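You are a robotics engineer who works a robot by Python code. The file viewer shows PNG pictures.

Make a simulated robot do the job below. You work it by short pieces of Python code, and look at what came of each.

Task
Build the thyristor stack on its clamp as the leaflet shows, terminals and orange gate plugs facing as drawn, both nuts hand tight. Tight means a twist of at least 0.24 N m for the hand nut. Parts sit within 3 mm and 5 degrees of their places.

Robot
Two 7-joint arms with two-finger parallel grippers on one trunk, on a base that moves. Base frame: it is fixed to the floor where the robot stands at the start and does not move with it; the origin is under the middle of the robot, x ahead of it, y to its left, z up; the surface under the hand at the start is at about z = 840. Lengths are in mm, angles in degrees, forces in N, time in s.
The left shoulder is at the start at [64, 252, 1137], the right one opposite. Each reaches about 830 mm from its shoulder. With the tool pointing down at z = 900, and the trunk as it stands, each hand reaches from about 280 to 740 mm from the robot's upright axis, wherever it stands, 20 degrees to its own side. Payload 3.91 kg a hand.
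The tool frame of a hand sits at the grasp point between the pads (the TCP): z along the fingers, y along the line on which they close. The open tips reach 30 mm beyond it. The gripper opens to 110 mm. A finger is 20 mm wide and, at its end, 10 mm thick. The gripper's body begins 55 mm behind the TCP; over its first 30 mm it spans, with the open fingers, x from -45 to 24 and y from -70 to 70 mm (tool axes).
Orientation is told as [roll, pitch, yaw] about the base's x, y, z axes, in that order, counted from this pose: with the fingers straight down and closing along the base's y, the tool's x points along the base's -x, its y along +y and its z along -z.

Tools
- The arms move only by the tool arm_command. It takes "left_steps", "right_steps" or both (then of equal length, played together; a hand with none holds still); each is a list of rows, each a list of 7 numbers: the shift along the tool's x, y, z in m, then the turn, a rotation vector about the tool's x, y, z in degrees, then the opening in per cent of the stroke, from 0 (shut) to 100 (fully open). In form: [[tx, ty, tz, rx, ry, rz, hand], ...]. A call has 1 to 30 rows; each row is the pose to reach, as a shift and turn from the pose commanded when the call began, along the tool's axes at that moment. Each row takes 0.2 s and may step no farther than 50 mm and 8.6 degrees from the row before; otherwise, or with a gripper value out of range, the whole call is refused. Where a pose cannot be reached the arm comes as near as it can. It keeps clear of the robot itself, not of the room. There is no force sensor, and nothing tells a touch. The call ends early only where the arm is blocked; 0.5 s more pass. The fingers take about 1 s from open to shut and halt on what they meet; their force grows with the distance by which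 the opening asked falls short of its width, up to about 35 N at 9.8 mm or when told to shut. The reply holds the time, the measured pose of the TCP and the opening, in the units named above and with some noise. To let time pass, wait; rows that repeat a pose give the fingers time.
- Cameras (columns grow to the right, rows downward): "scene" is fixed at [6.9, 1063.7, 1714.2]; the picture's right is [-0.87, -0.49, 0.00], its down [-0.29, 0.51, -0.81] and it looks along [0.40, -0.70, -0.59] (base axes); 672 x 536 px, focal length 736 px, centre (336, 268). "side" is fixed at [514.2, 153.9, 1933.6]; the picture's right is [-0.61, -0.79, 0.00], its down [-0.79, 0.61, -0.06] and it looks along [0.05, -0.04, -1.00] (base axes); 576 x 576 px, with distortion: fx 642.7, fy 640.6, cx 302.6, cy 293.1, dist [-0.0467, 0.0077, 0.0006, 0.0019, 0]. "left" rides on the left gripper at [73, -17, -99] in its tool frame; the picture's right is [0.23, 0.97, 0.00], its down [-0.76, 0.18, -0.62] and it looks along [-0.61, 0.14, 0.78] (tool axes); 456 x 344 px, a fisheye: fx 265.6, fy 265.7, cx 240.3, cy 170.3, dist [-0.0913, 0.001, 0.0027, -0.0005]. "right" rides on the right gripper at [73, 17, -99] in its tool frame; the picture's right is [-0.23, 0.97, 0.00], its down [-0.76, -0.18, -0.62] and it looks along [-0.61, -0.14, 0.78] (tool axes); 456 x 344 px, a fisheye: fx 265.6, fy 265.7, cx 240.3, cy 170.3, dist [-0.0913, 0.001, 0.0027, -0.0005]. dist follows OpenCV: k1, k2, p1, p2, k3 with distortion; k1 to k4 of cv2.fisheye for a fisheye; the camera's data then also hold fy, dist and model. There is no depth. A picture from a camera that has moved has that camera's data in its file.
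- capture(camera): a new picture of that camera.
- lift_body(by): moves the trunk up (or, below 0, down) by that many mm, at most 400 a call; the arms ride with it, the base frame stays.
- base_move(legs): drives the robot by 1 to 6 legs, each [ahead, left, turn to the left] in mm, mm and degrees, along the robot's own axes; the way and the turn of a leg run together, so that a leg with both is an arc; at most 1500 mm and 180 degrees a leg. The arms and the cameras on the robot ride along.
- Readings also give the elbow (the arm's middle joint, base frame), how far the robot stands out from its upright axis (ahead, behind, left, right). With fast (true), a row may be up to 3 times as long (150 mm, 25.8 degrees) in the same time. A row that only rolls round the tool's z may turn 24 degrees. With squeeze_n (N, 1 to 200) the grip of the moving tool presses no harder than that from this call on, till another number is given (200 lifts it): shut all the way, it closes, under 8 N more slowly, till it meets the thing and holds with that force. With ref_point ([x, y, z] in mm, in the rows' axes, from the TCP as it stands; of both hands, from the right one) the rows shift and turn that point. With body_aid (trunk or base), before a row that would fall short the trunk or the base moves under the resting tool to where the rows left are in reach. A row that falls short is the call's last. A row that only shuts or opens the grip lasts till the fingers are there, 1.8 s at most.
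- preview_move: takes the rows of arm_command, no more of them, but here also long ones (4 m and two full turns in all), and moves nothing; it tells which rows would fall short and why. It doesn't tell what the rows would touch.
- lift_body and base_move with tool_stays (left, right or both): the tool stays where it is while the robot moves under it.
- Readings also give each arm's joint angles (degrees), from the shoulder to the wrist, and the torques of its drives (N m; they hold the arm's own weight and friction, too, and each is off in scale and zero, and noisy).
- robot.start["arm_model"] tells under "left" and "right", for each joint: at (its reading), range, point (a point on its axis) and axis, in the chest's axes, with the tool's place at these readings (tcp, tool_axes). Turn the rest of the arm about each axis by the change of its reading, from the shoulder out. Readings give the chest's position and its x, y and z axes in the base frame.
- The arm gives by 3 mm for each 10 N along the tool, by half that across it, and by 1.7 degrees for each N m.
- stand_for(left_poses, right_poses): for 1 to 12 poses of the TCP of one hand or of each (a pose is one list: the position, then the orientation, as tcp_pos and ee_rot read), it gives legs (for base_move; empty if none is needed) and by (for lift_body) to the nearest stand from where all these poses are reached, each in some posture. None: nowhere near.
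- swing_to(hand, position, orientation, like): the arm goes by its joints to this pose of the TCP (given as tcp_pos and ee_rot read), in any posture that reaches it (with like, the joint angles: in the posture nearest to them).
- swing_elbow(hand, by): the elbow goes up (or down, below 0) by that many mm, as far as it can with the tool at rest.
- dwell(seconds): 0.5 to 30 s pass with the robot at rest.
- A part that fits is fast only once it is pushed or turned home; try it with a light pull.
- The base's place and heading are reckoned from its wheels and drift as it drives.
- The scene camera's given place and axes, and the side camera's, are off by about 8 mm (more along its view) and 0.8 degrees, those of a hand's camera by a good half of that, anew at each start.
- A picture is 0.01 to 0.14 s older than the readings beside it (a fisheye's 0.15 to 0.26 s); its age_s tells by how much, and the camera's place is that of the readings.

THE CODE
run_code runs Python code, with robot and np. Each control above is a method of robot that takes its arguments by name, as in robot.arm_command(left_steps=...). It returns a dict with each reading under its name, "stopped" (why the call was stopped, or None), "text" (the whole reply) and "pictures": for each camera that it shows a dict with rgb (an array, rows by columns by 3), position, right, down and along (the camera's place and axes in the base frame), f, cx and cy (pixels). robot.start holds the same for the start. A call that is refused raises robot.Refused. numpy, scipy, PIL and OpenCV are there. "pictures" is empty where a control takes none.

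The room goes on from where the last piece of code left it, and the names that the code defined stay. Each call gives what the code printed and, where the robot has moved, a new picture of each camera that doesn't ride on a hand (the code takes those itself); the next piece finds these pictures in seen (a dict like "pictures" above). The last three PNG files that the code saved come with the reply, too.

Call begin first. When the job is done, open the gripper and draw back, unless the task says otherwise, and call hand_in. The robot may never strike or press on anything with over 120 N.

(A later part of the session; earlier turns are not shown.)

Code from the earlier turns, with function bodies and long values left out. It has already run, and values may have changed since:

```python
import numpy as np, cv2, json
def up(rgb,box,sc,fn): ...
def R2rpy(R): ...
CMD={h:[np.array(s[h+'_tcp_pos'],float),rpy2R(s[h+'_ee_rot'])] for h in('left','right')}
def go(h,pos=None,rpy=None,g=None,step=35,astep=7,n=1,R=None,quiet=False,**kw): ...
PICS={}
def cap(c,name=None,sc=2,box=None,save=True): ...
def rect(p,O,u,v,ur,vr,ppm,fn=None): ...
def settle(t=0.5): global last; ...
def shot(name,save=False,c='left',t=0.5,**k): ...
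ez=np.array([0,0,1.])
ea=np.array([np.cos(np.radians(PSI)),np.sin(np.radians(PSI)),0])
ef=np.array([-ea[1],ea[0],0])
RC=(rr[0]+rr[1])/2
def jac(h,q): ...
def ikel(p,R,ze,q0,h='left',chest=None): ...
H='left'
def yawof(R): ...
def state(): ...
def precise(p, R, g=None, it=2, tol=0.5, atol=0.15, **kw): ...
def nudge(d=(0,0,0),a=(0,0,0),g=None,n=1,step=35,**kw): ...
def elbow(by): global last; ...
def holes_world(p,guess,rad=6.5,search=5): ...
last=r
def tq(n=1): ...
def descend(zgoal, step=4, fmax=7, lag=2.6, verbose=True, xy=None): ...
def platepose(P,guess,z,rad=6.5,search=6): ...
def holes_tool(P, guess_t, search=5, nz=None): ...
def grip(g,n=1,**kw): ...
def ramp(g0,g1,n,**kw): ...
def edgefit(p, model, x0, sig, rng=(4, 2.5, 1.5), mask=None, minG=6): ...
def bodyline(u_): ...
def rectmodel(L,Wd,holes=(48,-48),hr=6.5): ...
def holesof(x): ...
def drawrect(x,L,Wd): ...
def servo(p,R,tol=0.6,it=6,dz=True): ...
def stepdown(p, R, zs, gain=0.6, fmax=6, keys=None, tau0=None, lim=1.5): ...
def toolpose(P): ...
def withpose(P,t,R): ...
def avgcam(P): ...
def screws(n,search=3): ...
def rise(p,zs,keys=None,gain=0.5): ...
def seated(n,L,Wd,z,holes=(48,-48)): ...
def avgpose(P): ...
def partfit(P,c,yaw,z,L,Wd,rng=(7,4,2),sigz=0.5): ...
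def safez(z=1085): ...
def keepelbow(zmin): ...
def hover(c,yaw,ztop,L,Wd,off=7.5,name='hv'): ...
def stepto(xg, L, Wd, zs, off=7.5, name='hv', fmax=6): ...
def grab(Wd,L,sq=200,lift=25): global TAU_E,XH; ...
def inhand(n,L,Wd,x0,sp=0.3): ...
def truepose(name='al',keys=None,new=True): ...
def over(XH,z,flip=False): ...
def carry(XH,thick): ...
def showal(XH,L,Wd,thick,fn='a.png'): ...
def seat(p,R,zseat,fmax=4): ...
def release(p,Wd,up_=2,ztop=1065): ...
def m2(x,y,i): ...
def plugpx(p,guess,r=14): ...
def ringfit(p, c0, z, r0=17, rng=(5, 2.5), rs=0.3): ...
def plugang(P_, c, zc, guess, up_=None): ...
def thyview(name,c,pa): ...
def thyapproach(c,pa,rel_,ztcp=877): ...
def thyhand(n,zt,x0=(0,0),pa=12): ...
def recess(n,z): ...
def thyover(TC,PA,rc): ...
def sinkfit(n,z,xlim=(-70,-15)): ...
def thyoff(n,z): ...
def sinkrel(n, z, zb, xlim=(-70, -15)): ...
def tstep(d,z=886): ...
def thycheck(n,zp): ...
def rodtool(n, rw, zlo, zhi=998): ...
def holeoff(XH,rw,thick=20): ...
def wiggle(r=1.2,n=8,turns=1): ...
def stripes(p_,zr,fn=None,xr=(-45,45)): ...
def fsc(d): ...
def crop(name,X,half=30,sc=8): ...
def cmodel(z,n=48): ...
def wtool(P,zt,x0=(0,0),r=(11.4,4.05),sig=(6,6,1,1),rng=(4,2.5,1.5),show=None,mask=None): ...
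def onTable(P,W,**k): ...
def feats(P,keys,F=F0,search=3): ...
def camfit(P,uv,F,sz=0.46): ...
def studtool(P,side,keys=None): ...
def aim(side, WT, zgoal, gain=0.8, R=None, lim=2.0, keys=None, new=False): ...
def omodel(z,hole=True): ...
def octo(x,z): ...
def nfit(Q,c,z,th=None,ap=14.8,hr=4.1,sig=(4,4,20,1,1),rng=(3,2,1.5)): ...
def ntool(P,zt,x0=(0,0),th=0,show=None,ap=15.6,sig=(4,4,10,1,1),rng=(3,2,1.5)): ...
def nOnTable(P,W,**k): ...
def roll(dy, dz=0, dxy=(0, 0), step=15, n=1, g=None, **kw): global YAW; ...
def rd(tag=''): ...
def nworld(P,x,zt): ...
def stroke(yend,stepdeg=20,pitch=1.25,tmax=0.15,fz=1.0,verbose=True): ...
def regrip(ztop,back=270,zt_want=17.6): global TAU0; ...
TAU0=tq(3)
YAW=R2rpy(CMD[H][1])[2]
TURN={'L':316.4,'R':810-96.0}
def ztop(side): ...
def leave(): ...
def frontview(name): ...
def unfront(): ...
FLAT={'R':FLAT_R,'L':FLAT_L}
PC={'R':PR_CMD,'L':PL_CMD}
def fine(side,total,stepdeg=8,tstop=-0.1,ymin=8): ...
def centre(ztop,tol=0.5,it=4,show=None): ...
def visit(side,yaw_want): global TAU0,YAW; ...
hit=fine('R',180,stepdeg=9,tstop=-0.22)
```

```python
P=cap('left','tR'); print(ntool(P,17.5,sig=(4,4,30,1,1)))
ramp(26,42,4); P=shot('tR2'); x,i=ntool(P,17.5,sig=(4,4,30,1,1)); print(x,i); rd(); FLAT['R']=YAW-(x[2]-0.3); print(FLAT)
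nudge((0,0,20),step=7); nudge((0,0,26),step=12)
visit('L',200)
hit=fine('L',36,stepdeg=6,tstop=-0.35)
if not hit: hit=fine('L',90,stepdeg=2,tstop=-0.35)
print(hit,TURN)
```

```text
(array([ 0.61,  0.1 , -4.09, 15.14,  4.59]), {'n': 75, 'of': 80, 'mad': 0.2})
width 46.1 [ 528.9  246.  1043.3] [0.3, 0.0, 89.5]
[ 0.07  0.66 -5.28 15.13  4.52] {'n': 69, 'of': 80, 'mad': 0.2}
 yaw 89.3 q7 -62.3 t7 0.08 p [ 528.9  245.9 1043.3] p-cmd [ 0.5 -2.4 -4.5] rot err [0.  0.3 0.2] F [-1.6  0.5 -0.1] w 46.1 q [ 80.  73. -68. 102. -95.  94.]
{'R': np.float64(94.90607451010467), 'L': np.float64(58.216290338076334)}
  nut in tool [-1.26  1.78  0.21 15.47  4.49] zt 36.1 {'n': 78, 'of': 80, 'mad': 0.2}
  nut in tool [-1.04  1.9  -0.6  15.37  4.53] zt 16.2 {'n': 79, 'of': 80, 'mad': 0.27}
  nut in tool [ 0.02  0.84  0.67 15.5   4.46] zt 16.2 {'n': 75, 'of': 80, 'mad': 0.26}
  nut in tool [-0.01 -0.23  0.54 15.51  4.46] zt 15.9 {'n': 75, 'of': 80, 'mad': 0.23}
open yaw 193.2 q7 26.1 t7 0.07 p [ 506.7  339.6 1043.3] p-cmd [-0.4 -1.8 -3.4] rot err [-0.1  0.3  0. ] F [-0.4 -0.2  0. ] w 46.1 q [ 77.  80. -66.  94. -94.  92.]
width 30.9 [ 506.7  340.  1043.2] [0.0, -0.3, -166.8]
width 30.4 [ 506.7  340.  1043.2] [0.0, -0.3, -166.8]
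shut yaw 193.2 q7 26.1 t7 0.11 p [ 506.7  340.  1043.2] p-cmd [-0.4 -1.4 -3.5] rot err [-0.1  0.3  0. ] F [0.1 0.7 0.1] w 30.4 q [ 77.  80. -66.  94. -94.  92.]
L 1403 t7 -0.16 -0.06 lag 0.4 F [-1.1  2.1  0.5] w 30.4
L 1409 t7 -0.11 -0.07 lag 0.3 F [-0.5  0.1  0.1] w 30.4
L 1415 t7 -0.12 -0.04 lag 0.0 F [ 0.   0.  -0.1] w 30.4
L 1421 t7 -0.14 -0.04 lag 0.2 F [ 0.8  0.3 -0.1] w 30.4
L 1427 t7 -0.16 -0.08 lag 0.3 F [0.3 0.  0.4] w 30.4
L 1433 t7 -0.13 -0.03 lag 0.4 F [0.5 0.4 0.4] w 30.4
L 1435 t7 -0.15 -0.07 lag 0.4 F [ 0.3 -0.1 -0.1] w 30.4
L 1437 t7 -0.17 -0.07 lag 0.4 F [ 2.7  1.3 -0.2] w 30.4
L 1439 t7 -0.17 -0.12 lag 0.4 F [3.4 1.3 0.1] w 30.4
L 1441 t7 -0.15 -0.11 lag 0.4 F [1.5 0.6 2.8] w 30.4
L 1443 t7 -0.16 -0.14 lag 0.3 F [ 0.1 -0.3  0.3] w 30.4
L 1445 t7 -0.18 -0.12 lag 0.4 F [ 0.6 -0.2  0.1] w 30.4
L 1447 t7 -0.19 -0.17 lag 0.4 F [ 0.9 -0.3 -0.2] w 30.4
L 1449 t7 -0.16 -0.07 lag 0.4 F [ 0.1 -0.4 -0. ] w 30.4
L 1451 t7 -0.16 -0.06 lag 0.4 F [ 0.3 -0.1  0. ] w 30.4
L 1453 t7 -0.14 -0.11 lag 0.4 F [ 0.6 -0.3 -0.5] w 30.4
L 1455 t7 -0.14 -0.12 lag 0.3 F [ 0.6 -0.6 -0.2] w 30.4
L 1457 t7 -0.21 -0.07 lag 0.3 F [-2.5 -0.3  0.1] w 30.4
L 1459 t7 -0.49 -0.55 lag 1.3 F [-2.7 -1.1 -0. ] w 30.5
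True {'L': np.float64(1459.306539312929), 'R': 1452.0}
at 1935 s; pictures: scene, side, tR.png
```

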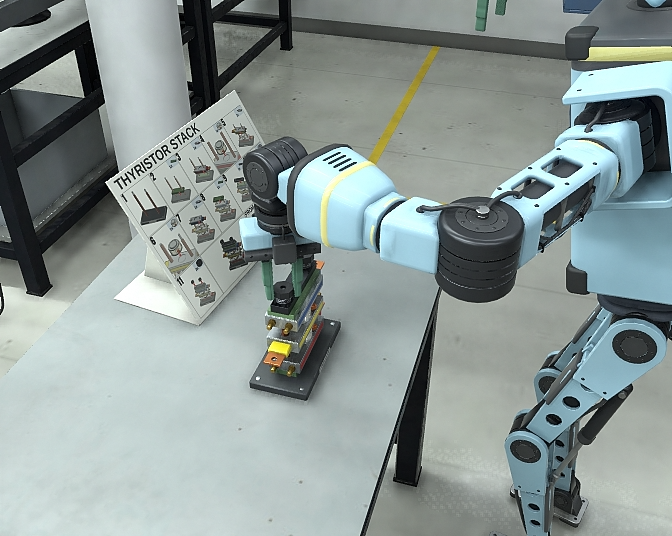

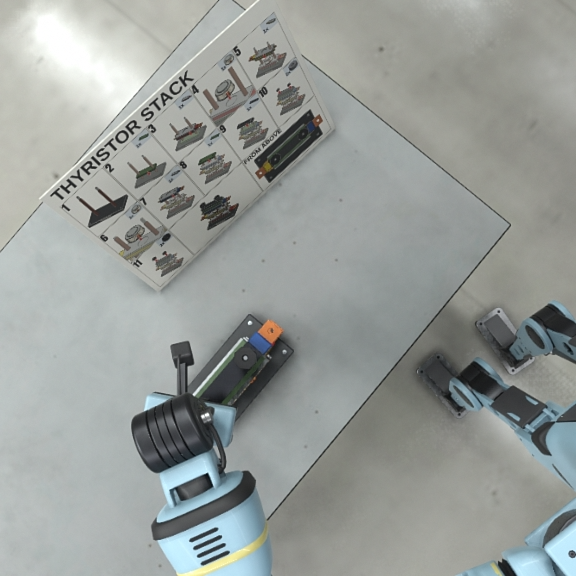

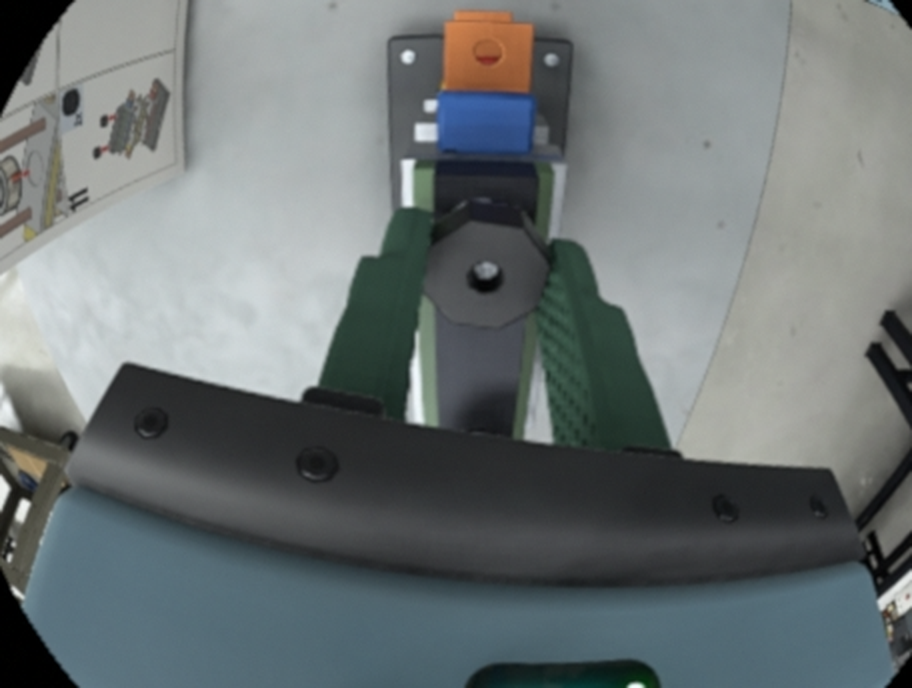

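```python
robot.dwell(seconds=1); settle(); rd('held')
ramp(26,42,4); P=shot('tL2'); x,i=ntool(P,16,sig=(4,4,30,1,1)); print(x,i); rd(); FLAT['L']=YAW-(x[2]-0.3); print(FLAT)
nudge((0,0,20),step=7); nudge((0,0,26),step=12)
visit('R',185); print('flats now',YAW%45,'before',FLAT['R']%45)
t0=TURN['R']; hit=fine('R',12,stepdeg=1,tstop=-0.33); print(hit,TURN['R']-t0)
```

```text
held yaw 131.2 q7 -34.3 t7 -0.5 p [ 506.5  339.8 1043. ] p-cmd [-0.6 -1.6 -3.3] rot err [0.2 0.2 1.3] F [-3.  -0.4 -0.2] w 30.5 q [ 82.  81. -70.  95. -93.  91.]
width 46.6 [ 506.6  339.7 1043.1] [0.0, -0.3, 131.4]
[ 0.02  0.15 -1.58 15.62  4.48] {'n': 77, 'of': 80, 'mad': 0.19}
 yaw 131.2 q7 -35.3 t7 0.05 p [ 506.6  339.7 1043.1] p-cmd [-0.5 -1.7 -3.2] rot err [0.2 0.2 0.2] F [-2.3  0.2  0.1] w 46.6 q [ 82.  81. -70.  95. -93.  91.]
{'R': np.float64(94.90607451010467), 'L': np.float64(133.06060427722815)}
  nut in tool [ 1.06  0.42  0.65 15.51  4.4 ] zt 35.0 {'n': 73, 'of': 80, 'mad': 0.19}
  nut in tool [ 0.88  0.35  0.74 15.72  4.49] zt 16.4 {'n': 74, 'of': 80, 'mad': 0.19}
  nut in tool [ 0.11  0.66  0.5  15.73  4.37] zt 16.9 {'n': 70, 'of': 80, 'mad': 0.19}
open yaw 184.9 q7 33.2 t7 0.04 p [ 527.5  246.1 1043.6] p-cmd [-1.5 -2.1 -3. ] rot err [-0.   0.2 -0. ] F [ 0.2 -0.2  0.2] w 46.6 q [ 81.  73. -68. 102. -95.  94.]
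width 31.1 [ 527.5  245.7 1043.6] [0.1, -0.2, -175.1]
width 30.6 [ 527.5  245.7 1043.6] [0.0, -0.2, -175.1]
shut yaw 184.9 q7 33.2 t7 0.09 p [ 527.5  245.7 1043.6] p-cmd [-1.5 -2.5 -3. ] rot err [-0.   0.2 -0. ] F [-0.4  0.4 -0.2] w 30.6 q [ 81.  73. -68. 102. -95.  94.]
flats now 4.905934929339082 before 4.906074510104673
R 1453 t7 -0.36 -0.43 lag 0.8 F [ 0.2 -0.2  0.3] w 30.5
True 1.0
at 1956 s; pictures: scene, side
```

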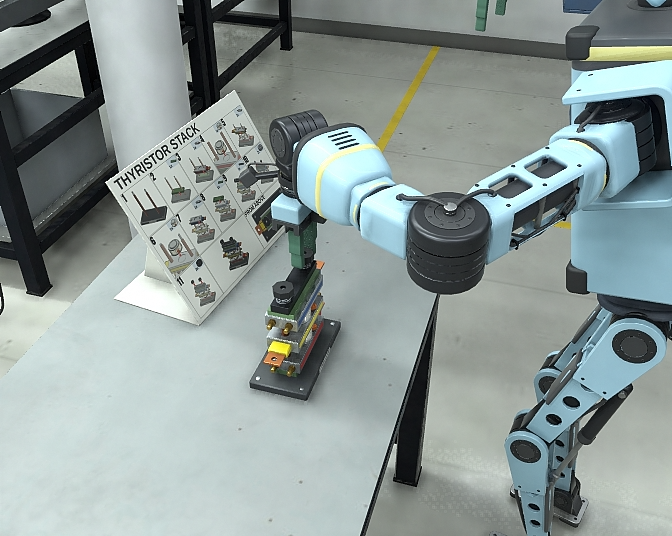

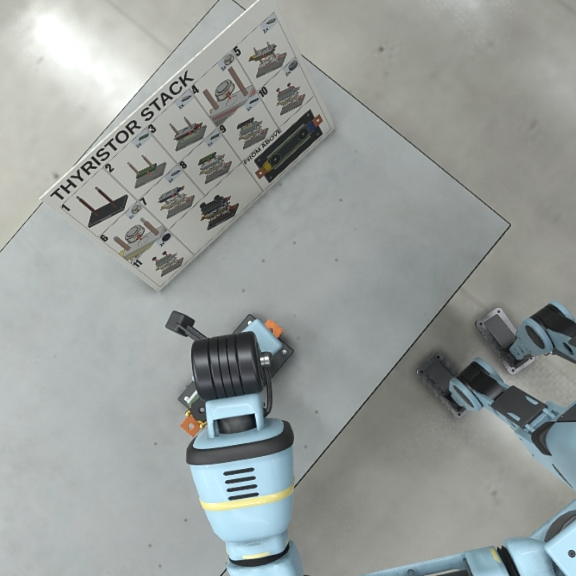

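```python
ramp(26,42,4); P=shot('tR3'); x,i=ntool(P,16.5,sig=(4,4,30,1,1)); print(x,i); FLAT['R']=YAW-(x[2]-0.3)
nudge((0,0,20),step=7); nudge((0,0,26),step=12)
f0=FLAT['L']; visit('L',180); print('flats now',YAW%45,'before',f0%45)
t0=TURN['L']; hit=fine('L',12,stepdeg=1,tstop=-0.33); print(hit,TURN['L']-t0)
ramp(26,42,4); P=shot('tL3'); x,i=ntool(P,16,sig=(4,4,30,1,1)); print(x,i); FLAT['L']=YAW-(x[2]-0.3); print(FLAT)
nudge((0,0,20),step=7); nudge((0,0,26),step=12)
roll(12.8-YAW,step=22.5)
P=frontview('fvN3')
im=rect(avgcam(P),np.r_[RC[:2],0]+15*ef,-ea,ez,(-115,115),(850,1040),6,'m.png')
```

```text
width 45.9 [ 527.6  245.7 1043.6] [0.0, -0.2, -175.8]
[ 0.15  0.13 -0.6  15.58  4.43] {'n': 72, 'of': 80, 'mad': 0.2}
  nut in tool [-0.43 -0.7   0.44 15.55  4.4 ] zt 36.5 {'n': 72, 'of': 80, 'mad': 0.24}
  nut in tool [-0.44 -0.11  0.78 15.57  4.37] zt 17.1 {'n': 71, 'of': 80, 'mad': 0.21}
open yaw 177.8 q7 10.9 t7 0.08 p [ 506.9  338.7 1043.4] p-cmd [-0.2 -2.7 -3.1] rot err [0.  0.2 0. ] F [0.3 0.  0.1] w 45.9 q [ 78.  81. -66.  95. -93.  92.]
width 31.1 [ 505.6  339.  1042.2] [0.0, -0.2, 177.8]
width 30.7 [ 505.6  339.  1042.1] [-0.1, -0.2, 177.8]
shut yaw 177.8 q7 10.9 t7 0.09 p [ 505.6  339.  1042.1] p-cmd [-1.5 -2.4 -4.4] rot err [0.1 0.2 0. ] F [-1.3  1.8  0.9] w 30.7 q [ 78.  81. -66.  95. -94.  92.]
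flats now 42.77837057503055 before 43.06060427722815
L 1460 t7 -0.32 -0.37 lag 0.9 F [-1.2  1.8 -2.1] w 30.7
True 1.0
width 45.7 [ 506.8  338.8 1043.3] [-0.1, -0.2, 176.8]
[ 0.25 -0.45 -1.15 15.56  4.35] {'n': 73, 'of': 80, 'mad': 0.11}
{'R': np.float64(184.80852552334503), 'L': np.float64(178.22833518849518)}
clr 213 elbow [54.8, 382.4, 1278.0] chest z 1249.6
at 1983 s; pictures: scene, side, fvN3.png, m.png
```

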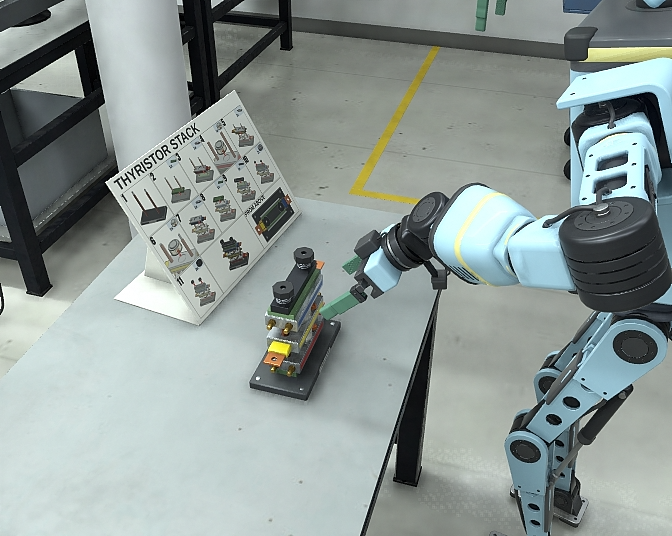

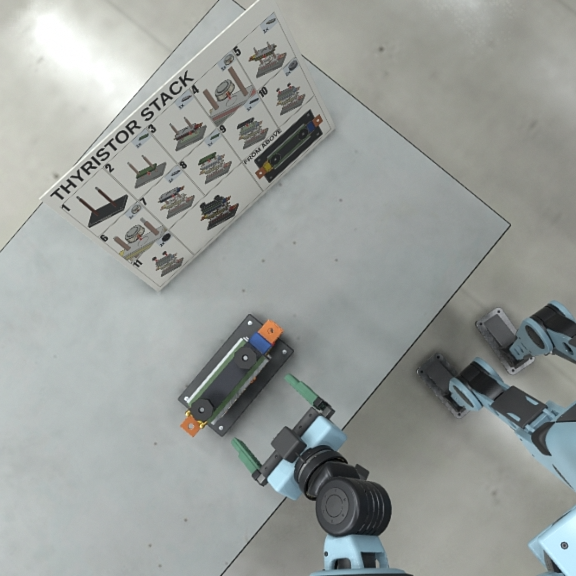

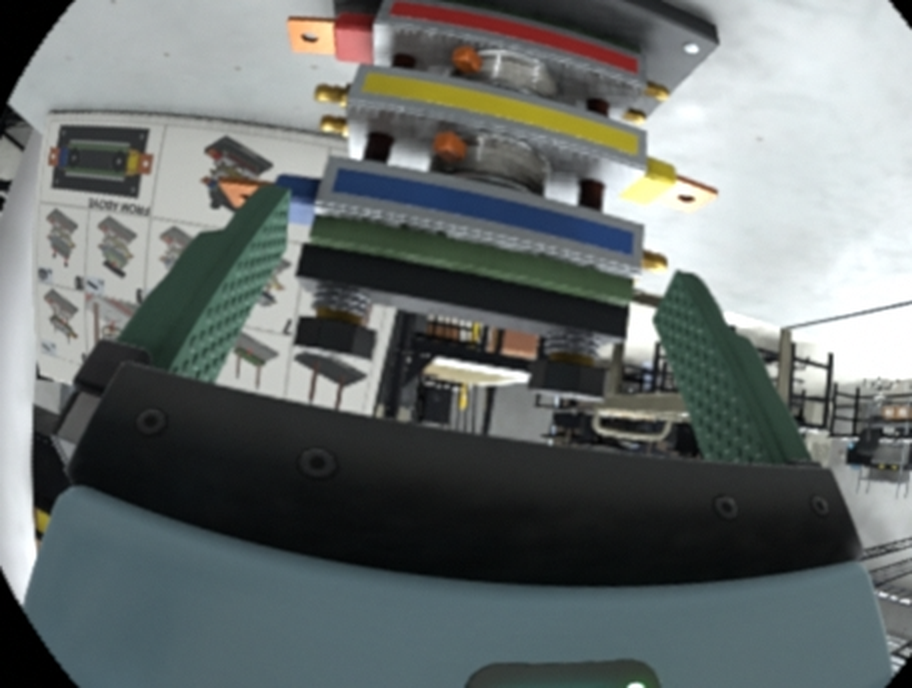

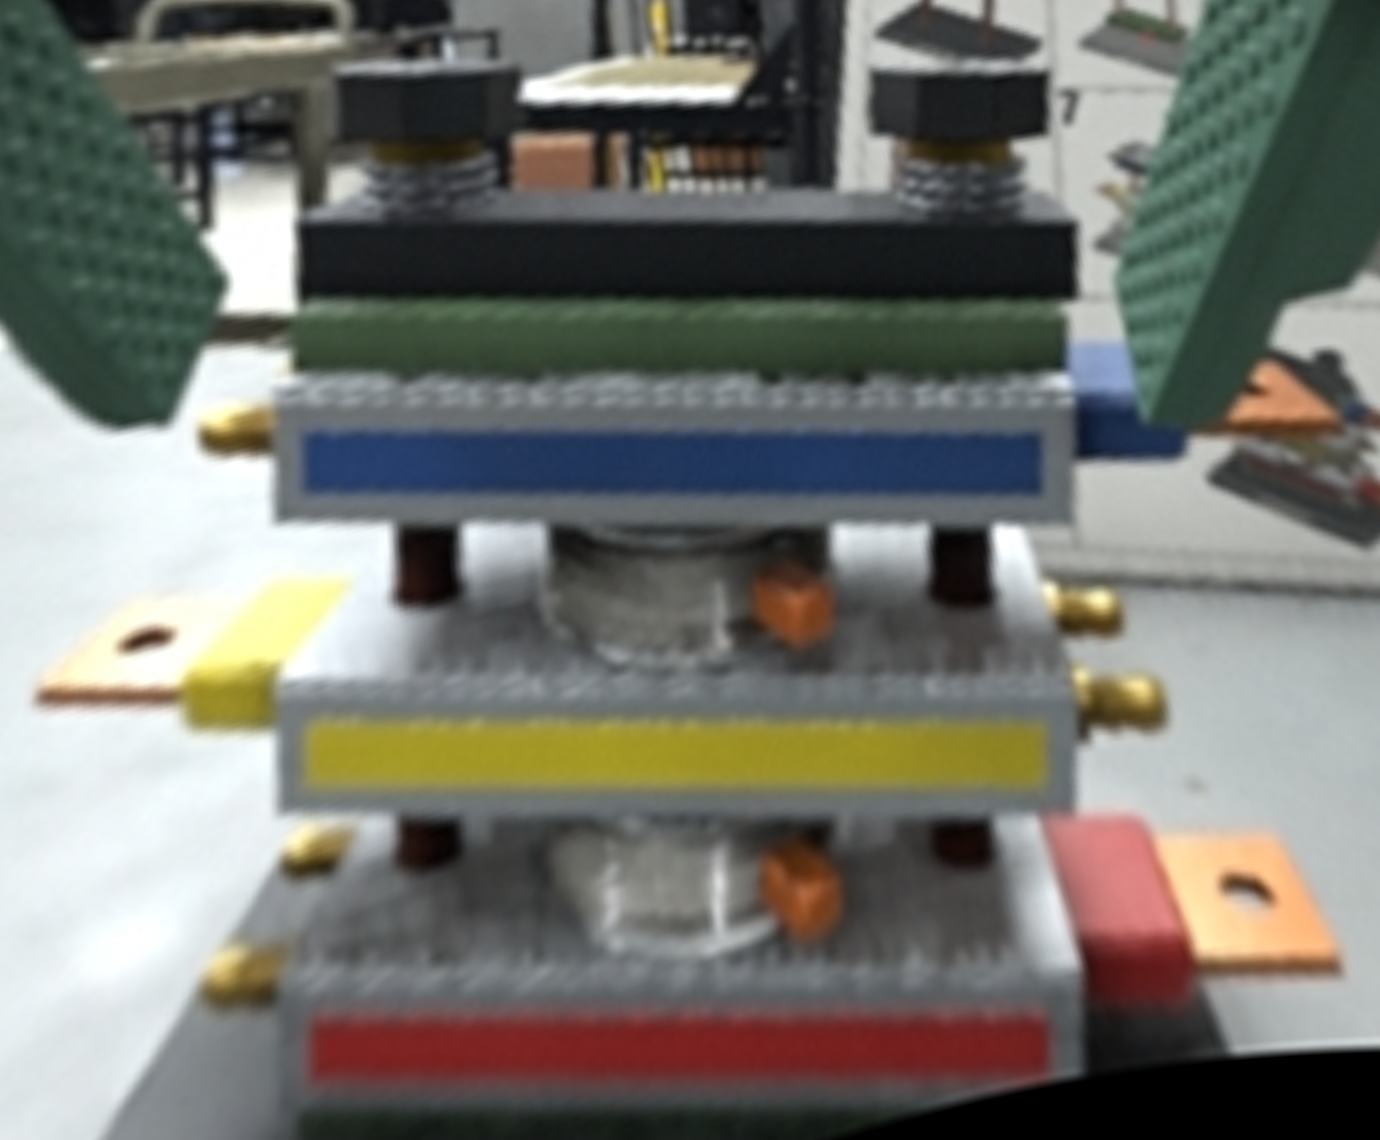

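```python
def plugs(name):
    Q=avgcam(PICS[name]); im=rect(Q,np.r_[RC[:2],0]+24*ef,-ea,ez,(-80,80),(860,990),6).astype(float)
    u=np.arange(im.shape[1])/6-80; z=990-np.arange(im.shape[0])/6; U,Z=np.meshgrid(u,z)
    r,g,b=im[...,0],im[...,1],im[...,2]; out=[]
    yel=((r+g)/2-b>70)&(np.abs(r-g)<25)&(np.abs(Z-923)<9)&(np.abs(U)<66)
    uc=(U[yel].min()+U[yel].max())/2
    for z0 in (900,946):
        m=(r-b>55)&(r-g>35)&(g>b+10)&(np.abs(Z-z0)<10)&(np.abs(U-20)<14); out.append((round(U[m].mean()-uc,2),round(Z[m].mean(),1),int(m.sum())))
    return round(uc,2),round(Z[yel].mean(),1),out
for n in ('fvW2','fvN1','fvN2','fvN3'): print(n,plugs(n))
unfront()
go(H,(430,250,1130),[0,0,12.8],g=100,quiet=True); go(H,(370,200,1150),[0,0,12.8],quiet=True); state(); robot.dwell(seconds=3)
S=cap('scene'); T=cap('side')
up(S['rgb'],(95,80,380,410),4,'m.png'); up(T['rgb'],(150,90,360,450),4,'o.png')
```

```text
fvW2 (np.float64(-0.08), np.float64(919.7), [(np.float64(19.31), np.float64(897.9), 3722), (np.float64(18.25), np.float64(943.2), 3367)])
fvN1 (np.float64(-0.67), np.float64(920.4), [(np.float64(19.86), np.float64(897.9), 3961), (np.float64(18.83), np.float64(944.1), 3745)])
fvN2 (np.float64(-4.08), np.float64(919.7), [(np.float64(23.59), np.float64(897.6), 4043), (np.float64(22.41), np.float64(943.4), 3337)])
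fvN3 (np.float64(-1.42), np.float64(920.2), [(np.float64(19.98), np.float64(898.4), 4378), (np.float64(18.89), np.float64(943.1), 3070)])
clr 308 elbow [140.3, 389.2, 1260.8] chest z 1252.3
at 1990 s; pictures: scene, side, m.png, o.png
```

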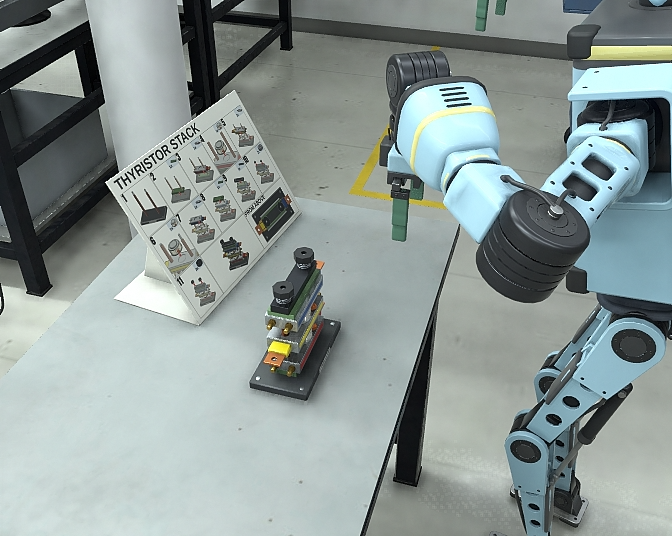

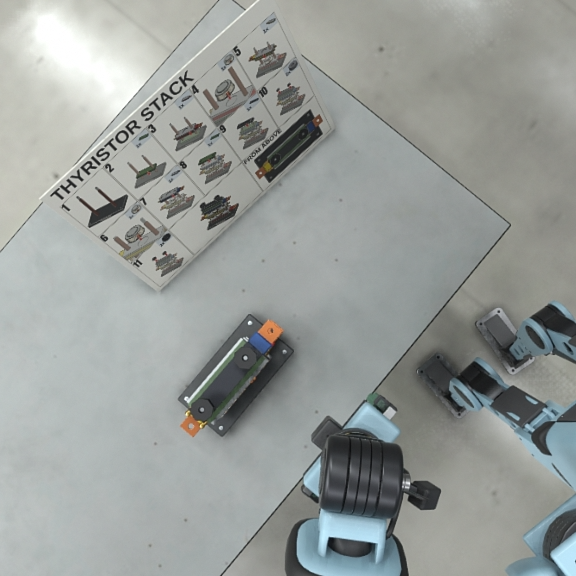

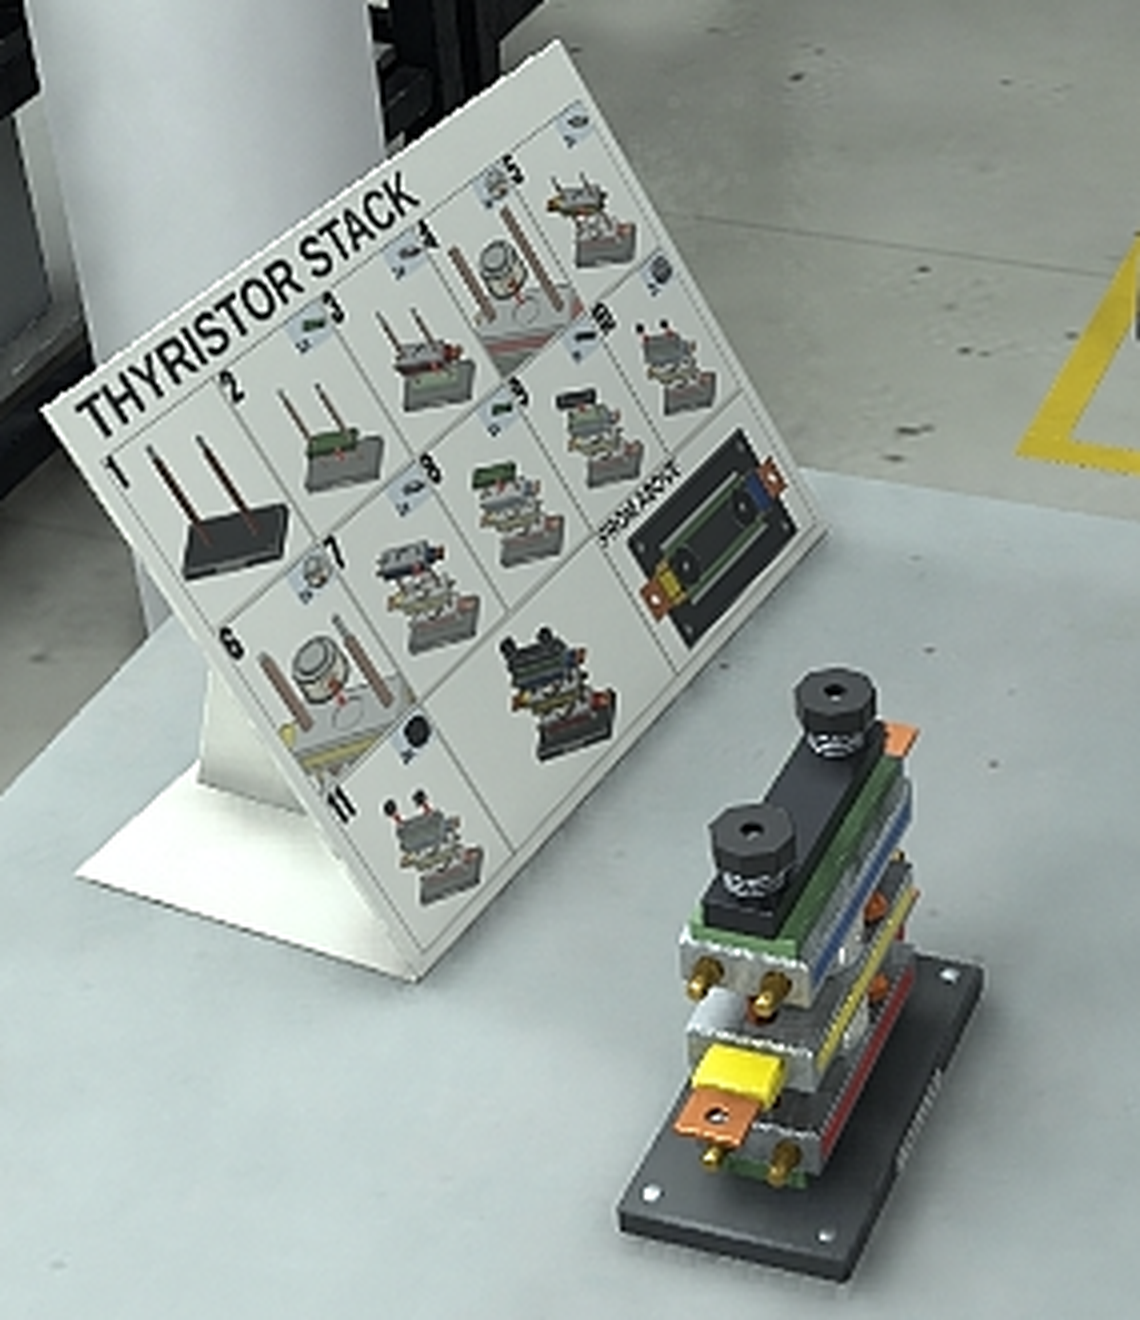

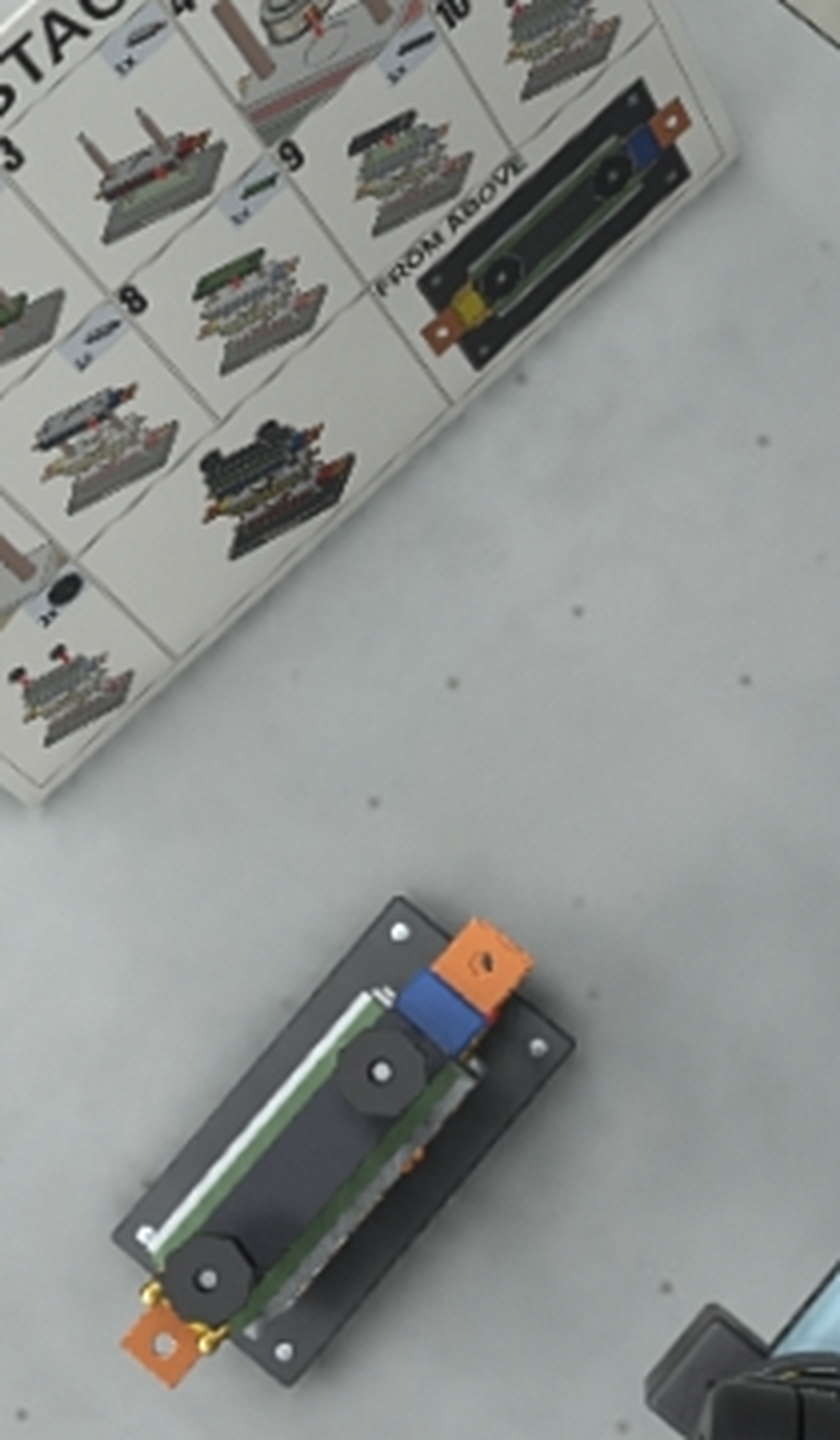

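Request:
hand_in()

```text
Handed in.
```

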